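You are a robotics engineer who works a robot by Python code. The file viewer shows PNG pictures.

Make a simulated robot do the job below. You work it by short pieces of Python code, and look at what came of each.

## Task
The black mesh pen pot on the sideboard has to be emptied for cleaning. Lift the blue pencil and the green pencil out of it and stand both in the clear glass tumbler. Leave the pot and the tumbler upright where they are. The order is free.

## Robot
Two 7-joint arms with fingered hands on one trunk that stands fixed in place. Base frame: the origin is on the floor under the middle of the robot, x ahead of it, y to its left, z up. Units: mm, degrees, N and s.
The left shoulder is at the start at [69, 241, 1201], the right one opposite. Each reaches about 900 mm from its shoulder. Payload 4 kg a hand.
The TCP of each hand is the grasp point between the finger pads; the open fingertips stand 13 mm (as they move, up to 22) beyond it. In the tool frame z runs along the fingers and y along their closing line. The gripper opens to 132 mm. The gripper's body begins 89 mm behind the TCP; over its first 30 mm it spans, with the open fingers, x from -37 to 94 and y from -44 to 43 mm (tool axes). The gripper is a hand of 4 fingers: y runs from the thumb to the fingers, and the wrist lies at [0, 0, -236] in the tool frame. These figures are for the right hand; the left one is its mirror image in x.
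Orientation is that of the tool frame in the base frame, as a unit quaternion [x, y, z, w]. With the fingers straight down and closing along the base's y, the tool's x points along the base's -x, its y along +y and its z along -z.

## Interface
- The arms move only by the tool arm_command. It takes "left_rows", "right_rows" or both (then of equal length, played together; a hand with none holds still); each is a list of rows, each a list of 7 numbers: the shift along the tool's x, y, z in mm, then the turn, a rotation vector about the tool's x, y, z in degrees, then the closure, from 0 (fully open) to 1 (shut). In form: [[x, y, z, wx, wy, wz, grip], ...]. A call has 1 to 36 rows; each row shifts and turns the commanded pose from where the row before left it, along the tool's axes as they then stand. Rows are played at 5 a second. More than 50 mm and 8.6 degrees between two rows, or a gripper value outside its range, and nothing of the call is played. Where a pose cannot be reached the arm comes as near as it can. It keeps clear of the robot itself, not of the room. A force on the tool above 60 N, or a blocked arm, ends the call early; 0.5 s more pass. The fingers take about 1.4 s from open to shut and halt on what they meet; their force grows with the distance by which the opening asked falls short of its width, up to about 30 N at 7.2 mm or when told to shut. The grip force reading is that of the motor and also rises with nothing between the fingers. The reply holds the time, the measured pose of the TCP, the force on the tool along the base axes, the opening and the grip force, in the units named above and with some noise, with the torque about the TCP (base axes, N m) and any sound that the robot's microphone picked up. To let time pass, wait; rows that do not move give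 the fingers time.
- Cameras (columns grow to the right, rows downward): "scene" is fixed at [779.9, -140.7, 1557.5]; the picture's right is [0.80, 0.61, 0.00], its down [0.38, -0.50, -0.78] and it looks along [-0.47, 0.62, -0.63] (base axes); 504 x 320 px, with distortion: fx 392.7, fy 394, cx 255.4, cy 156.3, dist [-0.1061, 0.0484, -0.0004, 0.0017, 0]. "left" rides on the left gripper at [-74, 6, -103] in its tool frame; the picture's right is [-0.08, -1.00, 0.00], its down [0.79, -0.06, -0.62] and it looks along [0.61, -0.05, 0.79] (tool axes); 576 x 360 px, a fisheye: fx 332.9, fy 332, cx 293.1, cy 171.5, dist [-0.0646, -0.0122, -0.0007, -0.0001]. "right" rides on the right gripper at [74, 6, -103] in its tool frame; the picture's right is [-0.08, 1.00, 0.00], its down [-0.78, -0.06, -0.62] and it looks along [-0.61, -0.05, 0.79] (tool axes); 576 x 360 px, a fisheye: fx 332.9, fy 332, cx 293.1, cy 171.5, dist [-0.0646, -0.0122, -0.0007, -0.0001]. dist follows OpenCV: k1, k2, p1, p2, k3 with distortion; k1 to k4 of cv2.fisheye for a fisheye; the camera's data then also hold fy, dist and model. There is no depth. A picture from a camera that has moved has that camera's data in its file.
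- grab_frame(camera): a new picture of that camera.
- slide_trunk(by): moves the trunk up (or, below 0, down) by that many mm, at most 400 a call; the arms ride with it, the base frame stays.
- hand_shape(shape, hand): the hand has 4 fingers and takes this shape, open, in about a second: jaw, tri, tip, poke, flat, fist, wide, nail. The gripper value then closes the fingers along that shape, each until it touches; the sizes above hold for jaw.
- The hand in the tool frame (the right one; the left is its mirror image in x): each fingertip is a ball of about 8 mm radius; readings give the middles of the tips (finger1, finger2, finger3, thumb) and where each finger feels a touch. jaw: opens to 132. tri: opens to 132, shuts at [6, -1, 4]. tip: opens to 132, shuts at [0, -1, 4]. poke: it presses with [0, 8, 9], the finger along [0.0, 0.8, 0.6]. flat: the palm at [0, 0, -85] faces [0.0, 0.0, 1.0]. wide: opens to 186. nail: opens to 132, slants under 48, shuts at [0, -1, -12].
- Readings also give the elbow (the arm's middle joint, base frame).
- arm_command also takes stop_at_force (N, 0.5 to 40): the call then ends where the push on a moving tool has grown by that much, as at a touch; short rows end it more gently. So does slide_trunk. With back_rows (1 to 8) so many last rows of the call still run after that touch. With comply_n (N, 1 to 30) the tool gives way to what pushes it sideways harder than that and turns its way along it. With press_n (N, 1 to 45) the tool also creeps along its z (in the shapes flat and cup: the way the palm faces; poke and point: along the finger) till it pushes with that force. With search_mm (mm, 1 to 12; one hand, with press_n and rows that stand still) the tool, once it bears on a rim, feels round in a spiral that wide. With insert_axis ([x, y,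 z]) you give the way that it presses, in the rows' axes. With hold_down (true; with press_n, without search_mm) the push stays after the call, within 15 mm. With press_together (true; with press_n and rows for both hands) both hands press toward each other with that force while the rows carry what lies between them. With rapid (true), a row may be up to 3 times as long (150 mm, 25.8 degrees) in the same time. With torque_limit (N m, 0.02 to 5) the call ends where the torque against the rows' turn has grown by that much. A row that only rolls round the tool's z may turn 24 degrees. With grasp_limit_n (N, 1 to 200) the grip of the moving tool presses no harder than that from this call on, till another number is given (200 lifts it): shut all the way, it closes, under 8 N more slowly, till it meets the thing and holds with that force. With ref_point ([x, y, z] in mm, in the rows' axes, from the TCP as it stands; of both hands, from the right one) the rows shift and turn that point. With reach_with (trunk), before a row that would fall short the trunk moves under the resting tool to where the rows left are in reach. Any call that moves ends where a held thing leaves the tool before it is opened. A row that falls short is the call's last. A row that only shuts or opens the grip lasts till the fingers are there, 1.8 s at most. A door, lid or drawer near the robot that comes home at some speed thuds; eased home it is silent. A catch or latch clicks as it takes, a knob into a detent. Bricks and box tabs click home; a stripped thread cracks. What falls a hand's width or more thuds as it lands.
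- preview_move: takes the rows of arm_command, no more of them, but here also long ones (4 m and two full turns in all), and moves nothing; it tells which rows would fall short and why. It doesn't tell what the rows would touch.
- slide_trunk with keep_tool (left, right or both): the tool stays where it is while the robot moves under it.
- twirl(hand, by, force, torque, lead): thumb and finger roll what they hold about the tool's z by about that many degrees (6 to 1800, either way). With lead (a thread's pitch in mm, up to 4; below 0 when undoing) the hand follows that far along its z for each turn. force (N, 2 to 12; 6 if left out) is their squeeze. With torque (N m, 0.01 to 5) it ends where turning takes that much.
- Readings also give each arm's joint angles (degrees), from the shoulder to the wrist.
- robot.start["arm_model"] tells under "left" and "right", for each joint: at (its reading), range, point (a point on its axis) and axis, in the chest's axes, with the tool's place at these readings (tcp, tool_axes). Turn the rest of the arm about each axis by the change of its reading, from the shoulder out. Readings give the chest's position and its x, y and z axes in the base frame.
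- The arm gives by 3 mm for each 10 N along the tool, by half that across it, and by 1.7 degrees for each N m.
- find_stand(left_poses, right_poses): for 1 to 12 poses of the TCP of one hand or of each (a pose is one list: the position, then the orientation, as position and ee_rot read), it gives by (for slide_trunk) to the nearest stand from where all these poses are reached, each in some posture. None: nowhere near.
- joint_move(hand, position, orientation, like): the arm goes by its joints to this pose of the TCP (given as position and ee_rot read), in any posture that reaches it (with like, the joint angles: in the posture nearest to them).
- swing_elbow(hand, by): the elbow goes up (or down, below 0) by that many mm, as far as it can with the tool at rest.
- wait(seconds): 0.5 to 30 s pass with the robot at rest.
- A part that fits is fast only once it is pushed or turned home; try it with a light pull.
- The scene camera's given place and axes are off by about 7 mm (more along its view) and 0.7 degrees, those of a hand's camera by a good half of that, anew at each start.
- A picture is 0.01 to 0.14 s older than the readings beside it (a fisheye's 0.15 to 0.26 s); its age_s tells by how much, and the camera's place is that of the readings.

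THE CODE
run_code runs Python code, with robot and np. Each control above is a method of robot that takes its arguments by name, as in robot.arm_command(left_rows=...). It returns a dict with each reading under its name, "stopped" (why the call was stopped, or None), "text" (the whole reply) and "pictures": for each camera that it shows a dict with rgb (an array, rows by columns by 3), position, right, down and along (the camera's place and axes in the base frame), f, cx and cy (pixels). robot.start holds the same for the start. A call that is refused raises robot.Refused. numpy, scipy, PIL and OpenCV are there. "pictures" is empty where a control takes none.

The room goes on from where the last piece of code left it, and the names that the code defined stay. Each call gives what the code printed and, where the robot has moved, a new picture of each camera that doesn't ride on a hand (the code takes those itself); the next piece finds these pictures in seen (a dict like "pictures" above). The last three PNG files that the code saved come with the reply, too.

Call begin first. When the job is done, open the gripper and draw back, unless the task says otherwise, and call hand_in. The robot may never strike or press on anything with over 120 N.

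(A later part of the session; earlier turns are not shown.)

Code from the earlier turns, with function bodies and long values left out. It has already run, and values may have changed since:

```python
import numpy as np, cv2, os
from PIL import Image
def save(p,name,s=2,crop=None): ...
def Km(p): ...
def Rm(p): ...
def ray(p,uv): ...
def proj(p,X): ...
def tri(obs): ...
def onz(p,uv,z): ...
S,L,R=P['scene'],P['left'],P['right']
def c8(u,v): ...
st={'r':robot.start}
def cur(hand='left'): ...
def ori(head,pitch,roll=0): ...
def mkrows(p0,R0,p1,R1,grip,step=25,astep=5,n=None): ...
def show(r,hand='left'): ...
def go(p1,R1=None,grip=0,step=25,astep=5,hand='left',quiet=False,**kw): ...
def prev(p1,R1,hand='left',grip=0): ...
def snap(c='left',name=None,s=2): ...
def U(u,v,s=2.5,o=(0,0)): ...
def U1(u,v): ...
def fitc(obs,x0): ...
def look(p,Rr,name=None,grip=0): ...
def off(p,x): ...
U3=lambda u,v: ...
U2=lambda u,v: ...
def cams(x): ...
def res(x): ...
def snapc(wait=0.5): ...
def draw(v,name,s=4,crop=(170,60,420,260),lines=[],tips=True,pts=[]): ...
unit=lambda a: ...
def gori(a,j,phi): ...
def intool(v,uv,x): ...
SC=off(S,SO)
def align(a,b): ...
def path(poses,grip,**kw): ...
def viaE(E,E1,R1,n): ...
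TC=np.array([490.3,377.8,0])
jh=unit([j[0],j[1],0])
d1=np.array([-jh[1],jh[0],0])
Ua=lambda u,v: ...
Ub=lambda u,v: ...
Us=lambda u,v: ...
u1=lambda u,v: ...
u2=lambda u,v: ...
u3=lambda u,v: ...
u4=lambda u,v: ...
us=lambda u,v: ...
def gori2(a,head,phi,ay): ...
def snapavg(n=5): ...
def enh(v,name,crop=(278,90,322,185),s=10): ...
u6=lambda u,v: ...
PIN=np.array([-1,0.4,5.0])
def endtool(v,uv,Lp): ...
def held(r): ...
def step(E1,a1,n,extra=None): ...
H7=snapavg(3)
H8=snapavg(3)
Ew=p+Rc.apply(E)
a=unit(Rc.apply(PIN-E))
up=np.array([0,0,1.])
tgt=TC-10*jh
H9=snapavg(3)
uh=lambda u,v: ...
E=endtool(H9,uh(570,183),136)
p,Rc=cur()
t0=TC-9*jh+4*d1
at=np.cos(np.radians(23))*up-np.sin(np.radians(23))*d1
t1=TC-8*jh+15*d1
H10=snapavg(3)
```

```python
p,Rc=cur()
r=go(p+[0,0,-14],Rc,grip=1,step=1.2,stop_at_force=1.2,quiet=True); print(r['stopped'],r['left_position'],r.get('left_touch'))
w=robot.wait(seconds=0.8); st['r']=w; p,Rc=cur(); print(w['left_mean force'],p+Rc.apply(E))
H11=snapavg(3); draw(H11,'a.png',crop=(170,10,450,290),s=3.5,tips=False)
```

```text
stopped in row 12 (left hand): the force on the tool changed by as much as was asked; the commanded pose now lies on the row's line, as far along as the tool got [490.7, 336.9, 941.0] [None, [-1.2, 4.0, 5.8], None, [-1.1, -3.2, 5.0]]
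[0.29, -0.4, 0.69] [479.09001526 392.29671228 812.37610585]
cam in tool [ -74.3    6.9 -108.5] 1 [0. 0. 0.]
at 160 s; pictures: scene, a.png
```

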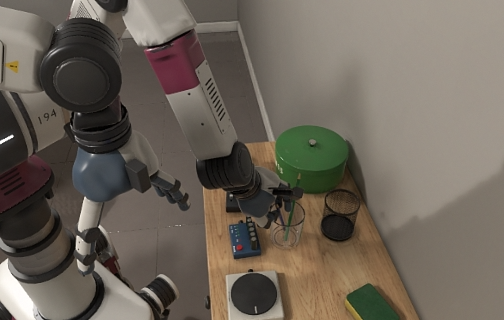

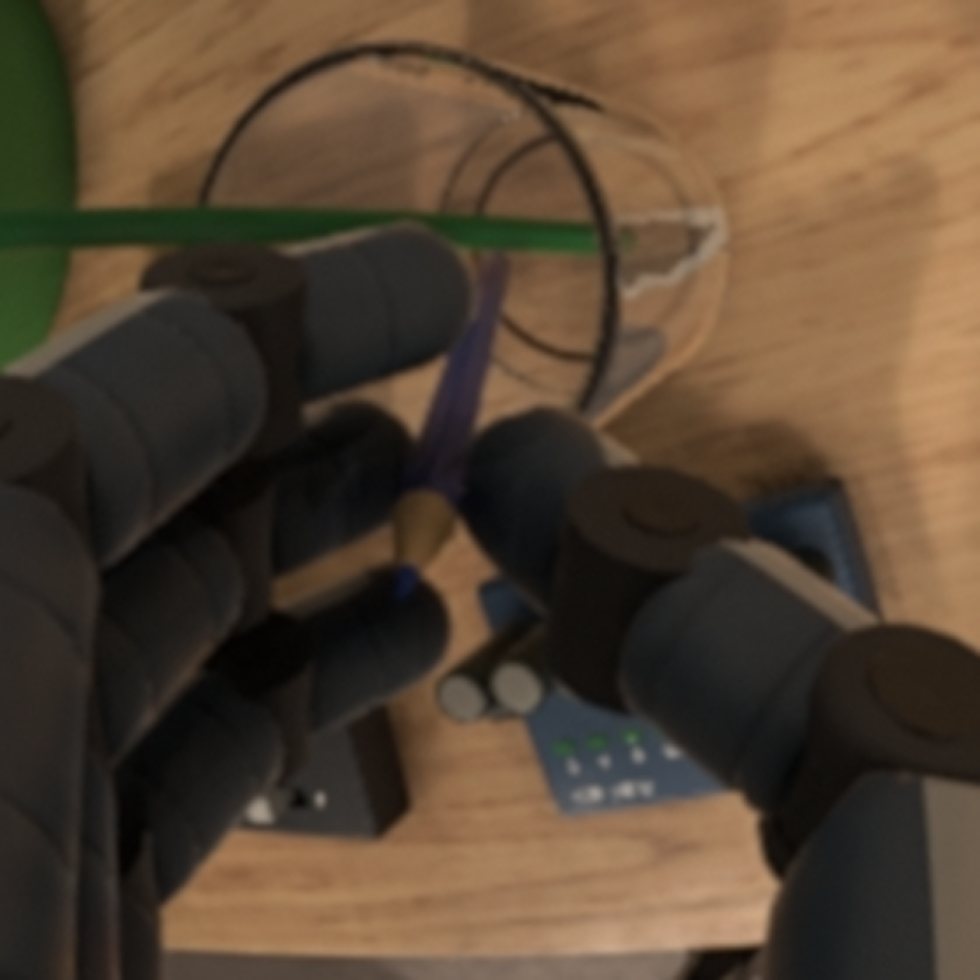

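```python
r=robot.arm_command(left_rows=[[0,0,0,0,0,0,g] for g in [0.92,0.88,0.84,0.80,0.76,0.72,0.68,0.64,0.60,0.56,0.56]]); st['r']=r; show(r)
robot.wait(seconds=1)
H12=snapavg(3); draw(H12,'a.png',crop=(170,10,450,290),s=3.5,tips=False)
save(snap('scene'),'s.png',6,(220,110,380,280))
```

```text
stopped None t 164.8
  position [490.8, 337.1, 940.9]
  ee_rot [-0.12, 0.95, 0.275, 0.082]
  wrist_force [-0.4, -0.2, 0.1]
  finger_gap 56.9
  finger_force 0.0
  fingertips [[-23.4, 37.7, 4.9], [0.2, 36.5, 4.8], [22.8, 36.9, 4.9], [-0.1, -38.2, 3.2]]
  joint angles [140.1, -8.1, -0.1, 115.2, 120.8, 32.3, -15.6]
  elbow [326.5, 194.5, 1422.3]
 * left_mean force [0.16, 0.0, 0.17]
 * right_mean force [-0.02, 0.0, 0.0]
 * left joints allow a turn about the tool's z of [160.0, -40.0]
cam in tool [ -74.1    6.9 -108.6] 1 [0. 0. 0.]
at 166 s; pictures: scene, a.png, s.png
```

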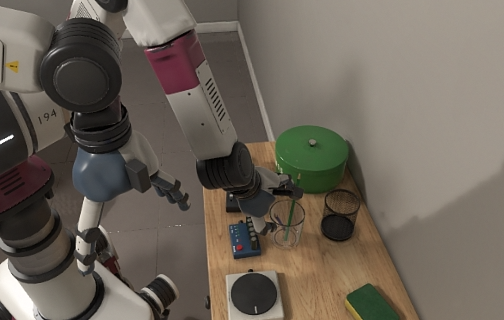

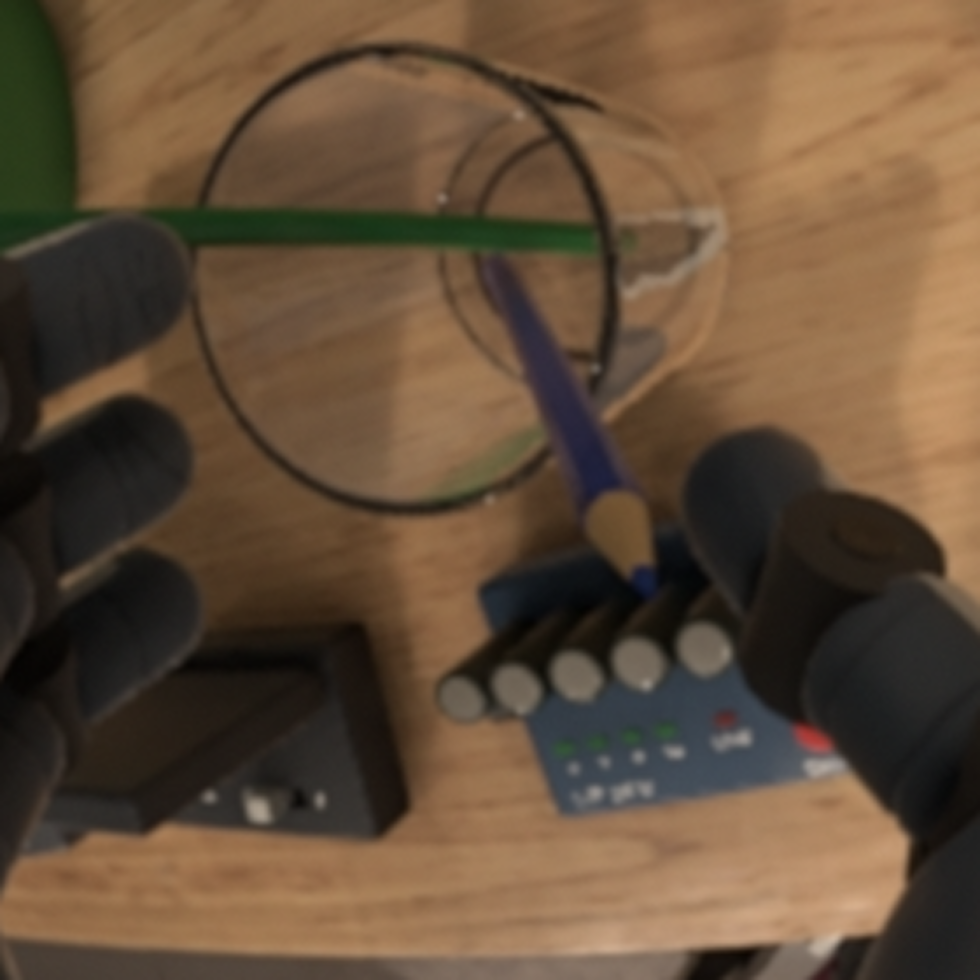

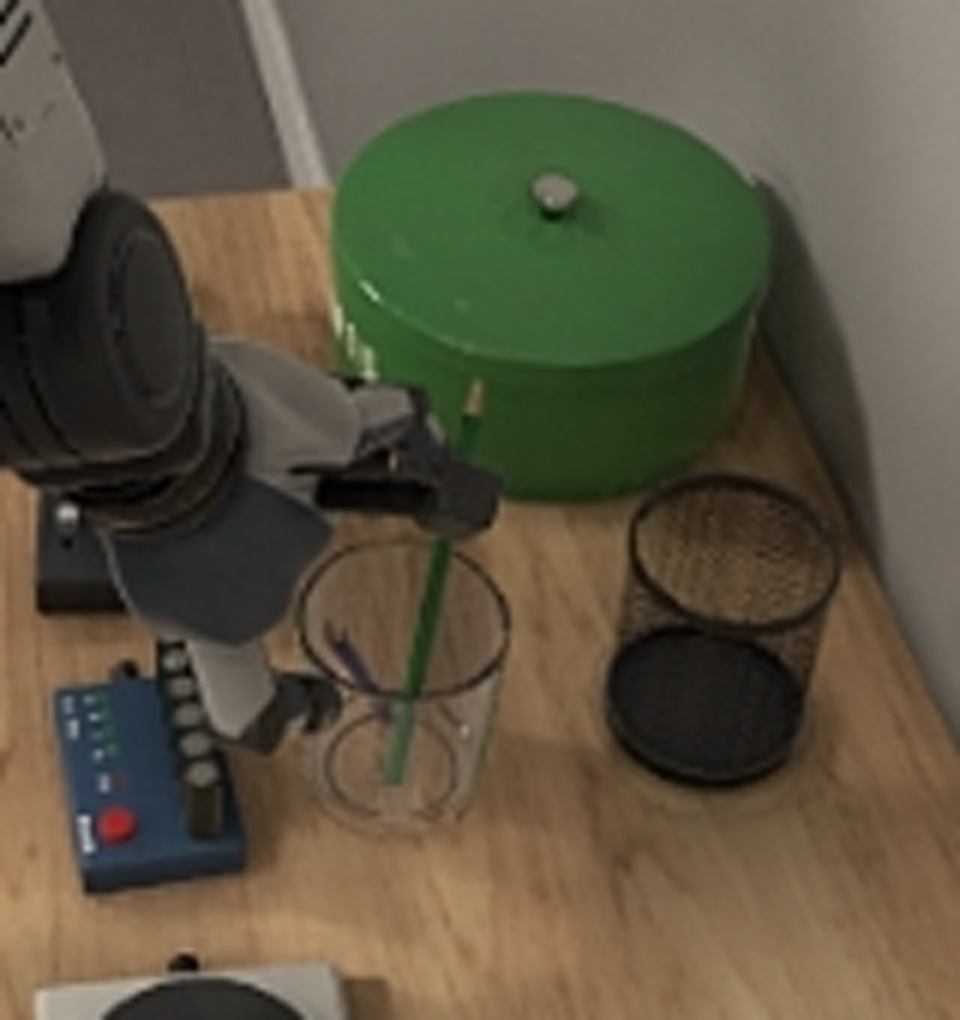

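```python
g=0.56
r=robot.arm_command(left_rows=[[0,-7,0,0,0,0,g],[0,-7,0,0,0,0,g]]+[[-1,0,-10,0,0,0,g]]*7); st['r']=r; print(r['stopped'],r['left_position'])
p,Rc=cur()
r=go(p+[-10,30,70],Rc,grip=g,step=15,quiet=True); print(r['stopped'],r['left_position'],r['left_joint angles'])
R1=ori(20,55); p1=[470,420,1110]; prev(p1,R1)
r=go(p1,R1,grip=0,step=15,astep=4,quiet=True); print(r['stopped'],r['left_position'],r['left_finger_gap'])
robot.wait(seconds=5)
Z1=snapavg(3); save(Z1,'a.png',2.5)
SZ=snap('scene'); save(SZ,'s.png',6,(210,110,410,290))
d=np.abs(SZ['rgb'].astype(int)-S['rgb'].astype(int)).max(2)
Image.fromarray(cv2.resize(np.hstack([S['rgb'][110:320,190:420],SZ['rgb'][110:320,190:420]]),None,fx=3.3,fy=3.3,interpolation=cv2.INTER_CUBIC)).save('cmp.png')
```

```text
None [495.2, 289.8, 993.2]
None [483.4, 317.1, 1062.0] [157.7, -0.9, 8.2, 116.3, 128.9, 49.1, -29.2]
every row is in reach
left fingertips at the last pose, as now bent (base frame): [[479.0, 464.0, 1120.0], [461.0, 457.0, 1107.0], [444.0, 451.0, 1094.0], [487.0, 386.0, 1108.0]]
None [471.0, 423.1, 1110.5] 129.8
cam in tool [ -73.2    7.1 -109. ] 1 [0. 0. 0.]
at 179 s; pictures: scene, a.png, s.png, cmp.png
```

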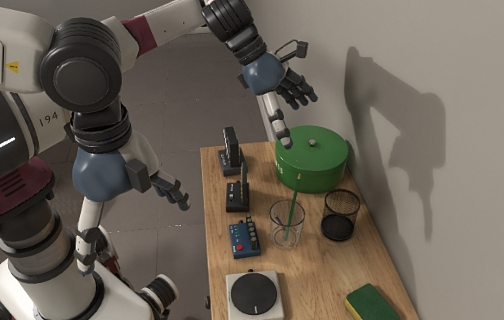

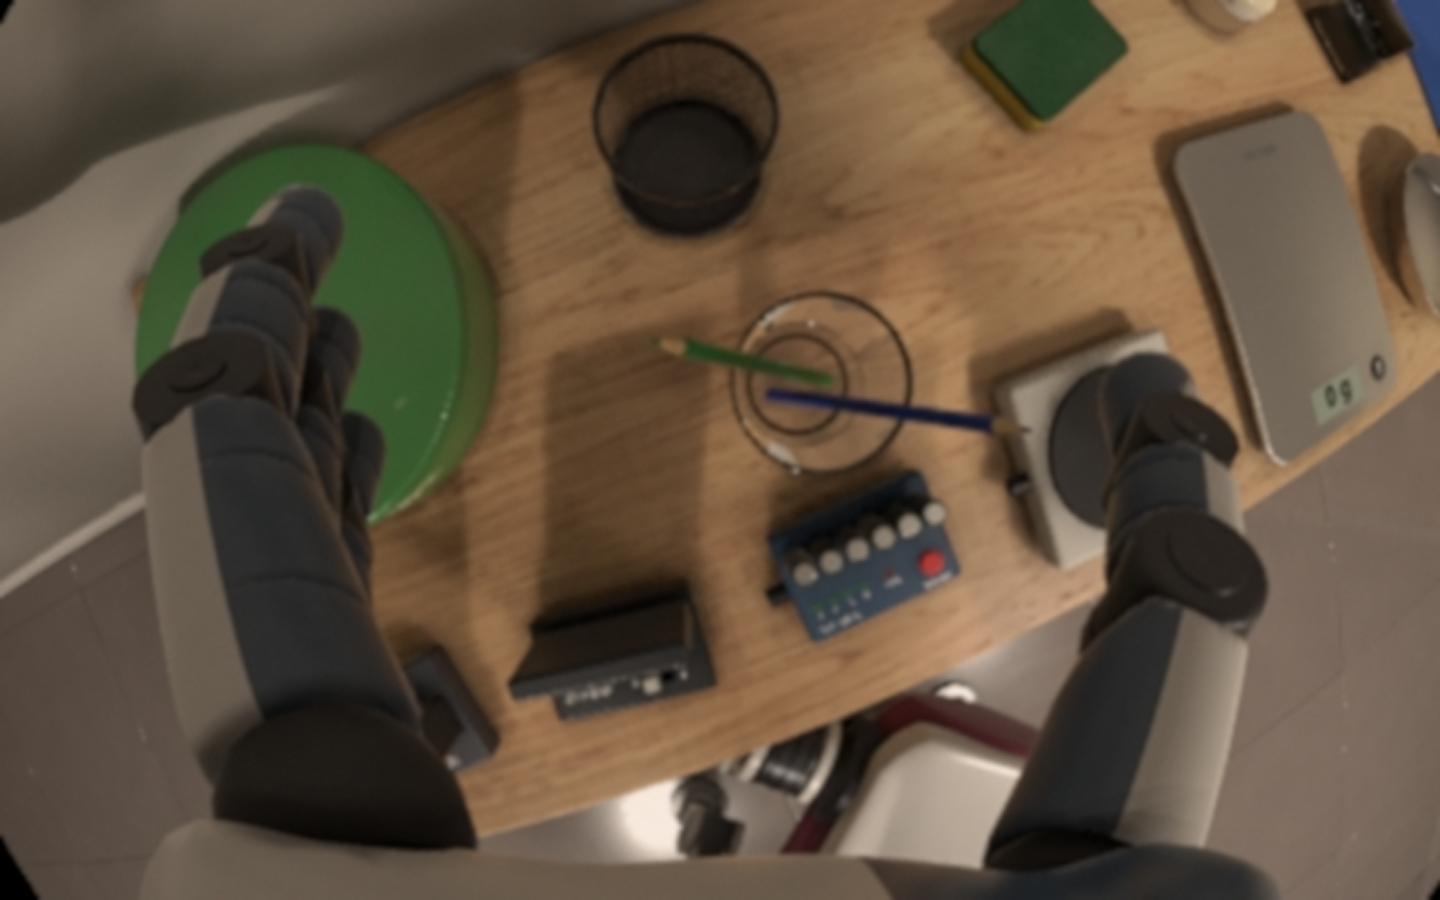

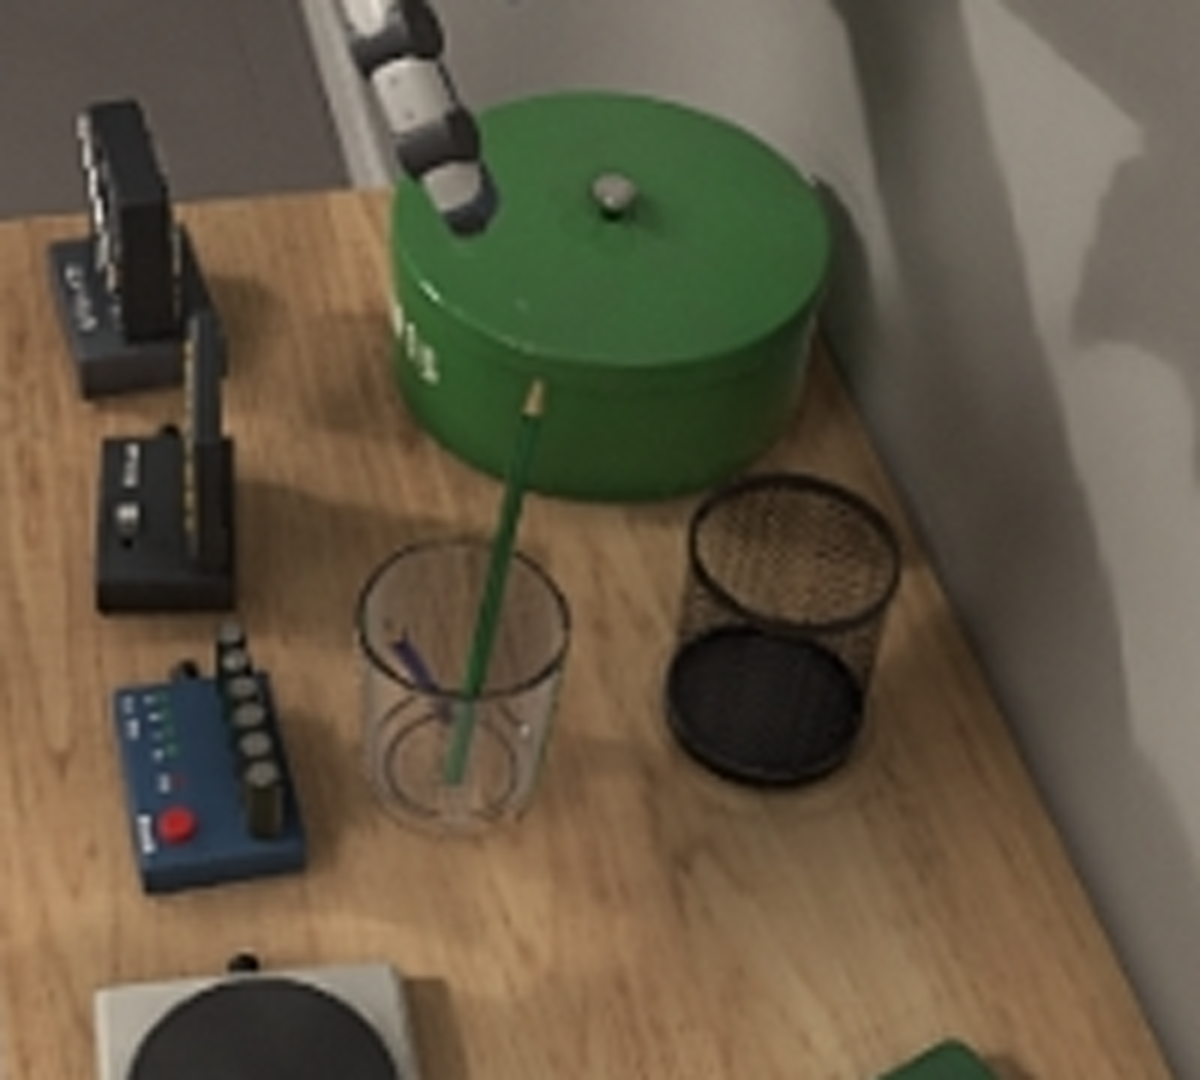

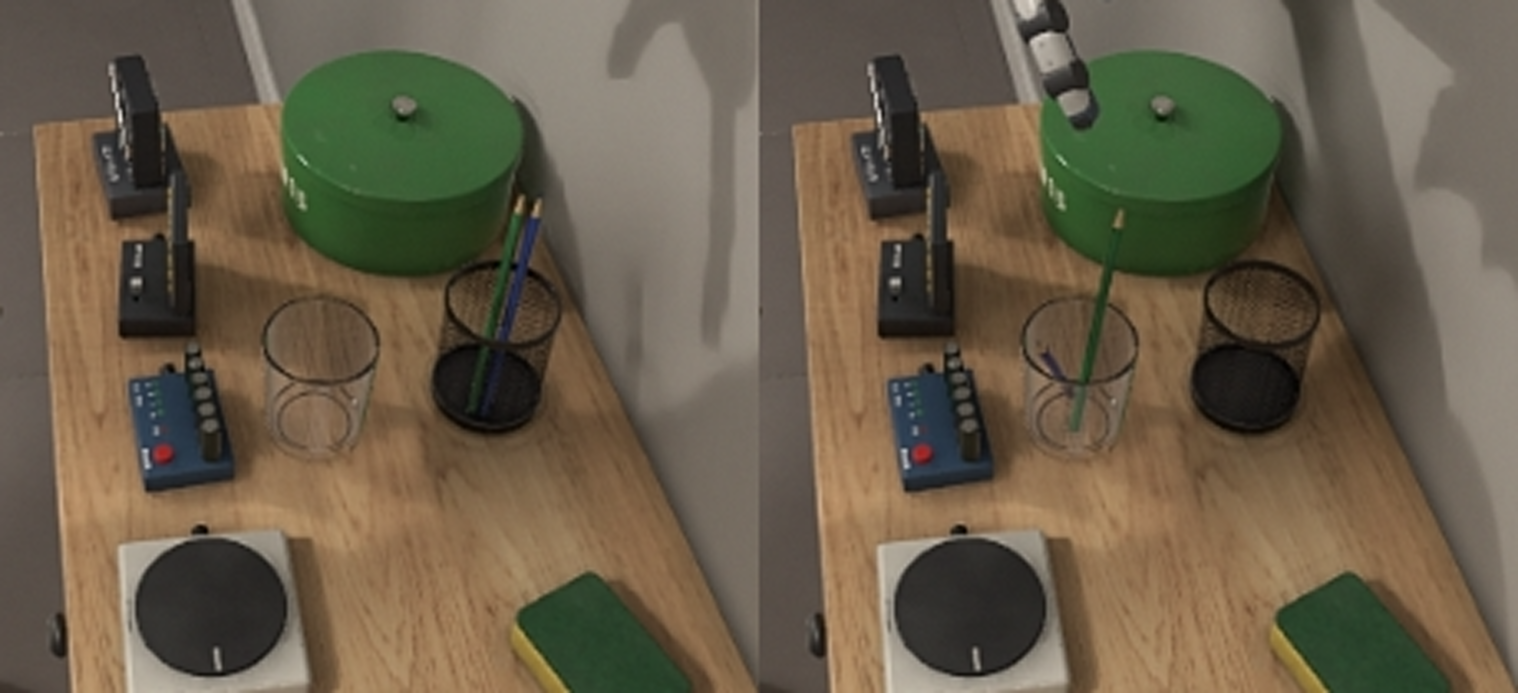

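```python
R1=ori(10,70); p1=[400,430,1160]; prev(p1,R1)
r=go(p1,R1,grip=0,step=15,astep=4,quiet=True); print(r['stopped'],r['left_position'],r['left_finger_gap'])
w=robot.wait(seconds=10); print({k:w[k] for k in w if 'heard' in k})
SZ2=snap('scene')
Image.fromarray(cv2.resize(np.hstack([SZ['rgb'][160:260,255:375],SZ2['rgb'][160:260,255:375]]),None,fx=6,fy=6,interpolation=cv2.INTER_CUBIC)).save('cmp.png')
save(snap('right'),'r.png',6,(446,0,576,150))
```

```text
every row is in reach
left fingertips at the last pose, as now bent (base frame): [[410.0, 506.0, 1163.0], [389.0, 503.0, 1155.0], [368.0, 498.0, 1148.0], [414.0, 356.0, 1157.0]]
None [399.5, 429.0, 1159.1] 129.8
{}
at 191 s; pictures: scene, cmp.png, r.png
```

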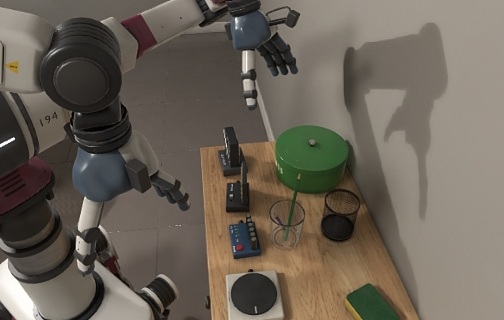

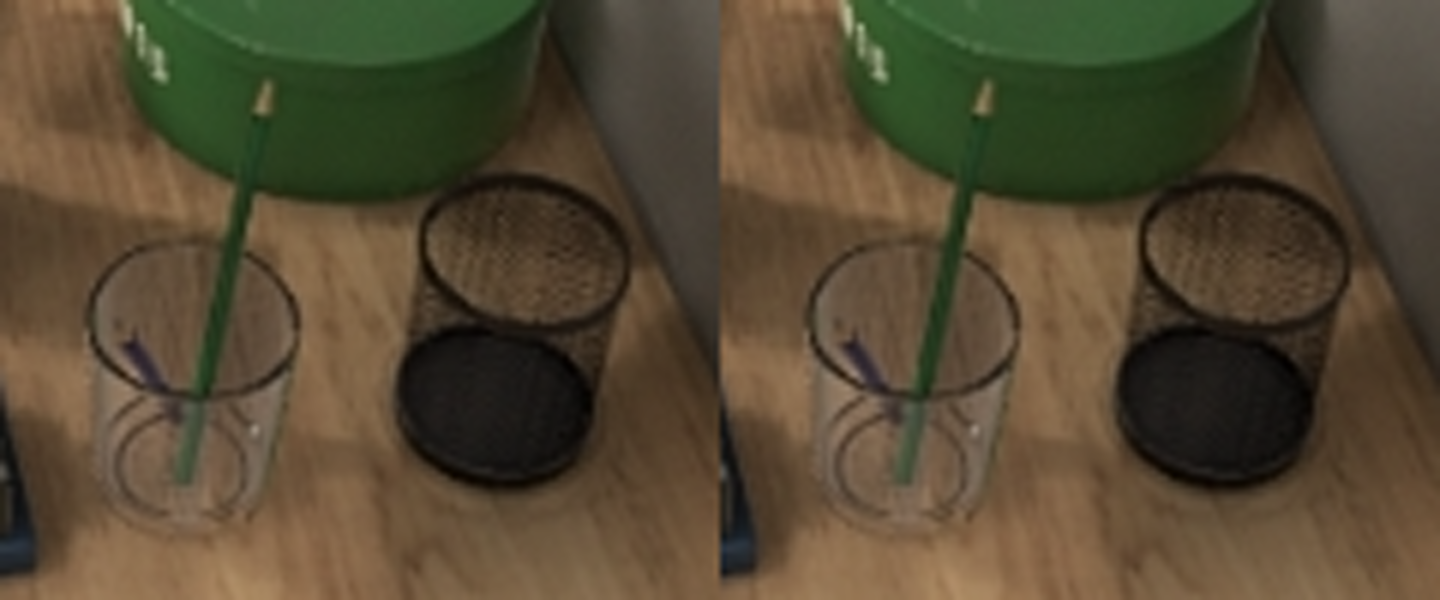

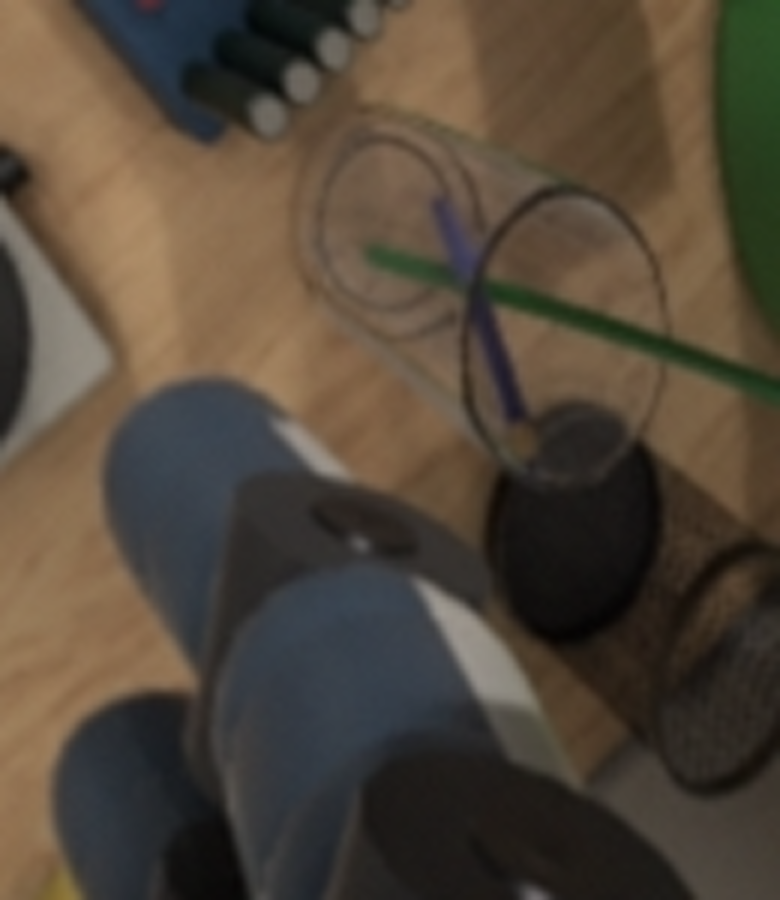

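Request:
hand_in()

```text
Handed in.
```

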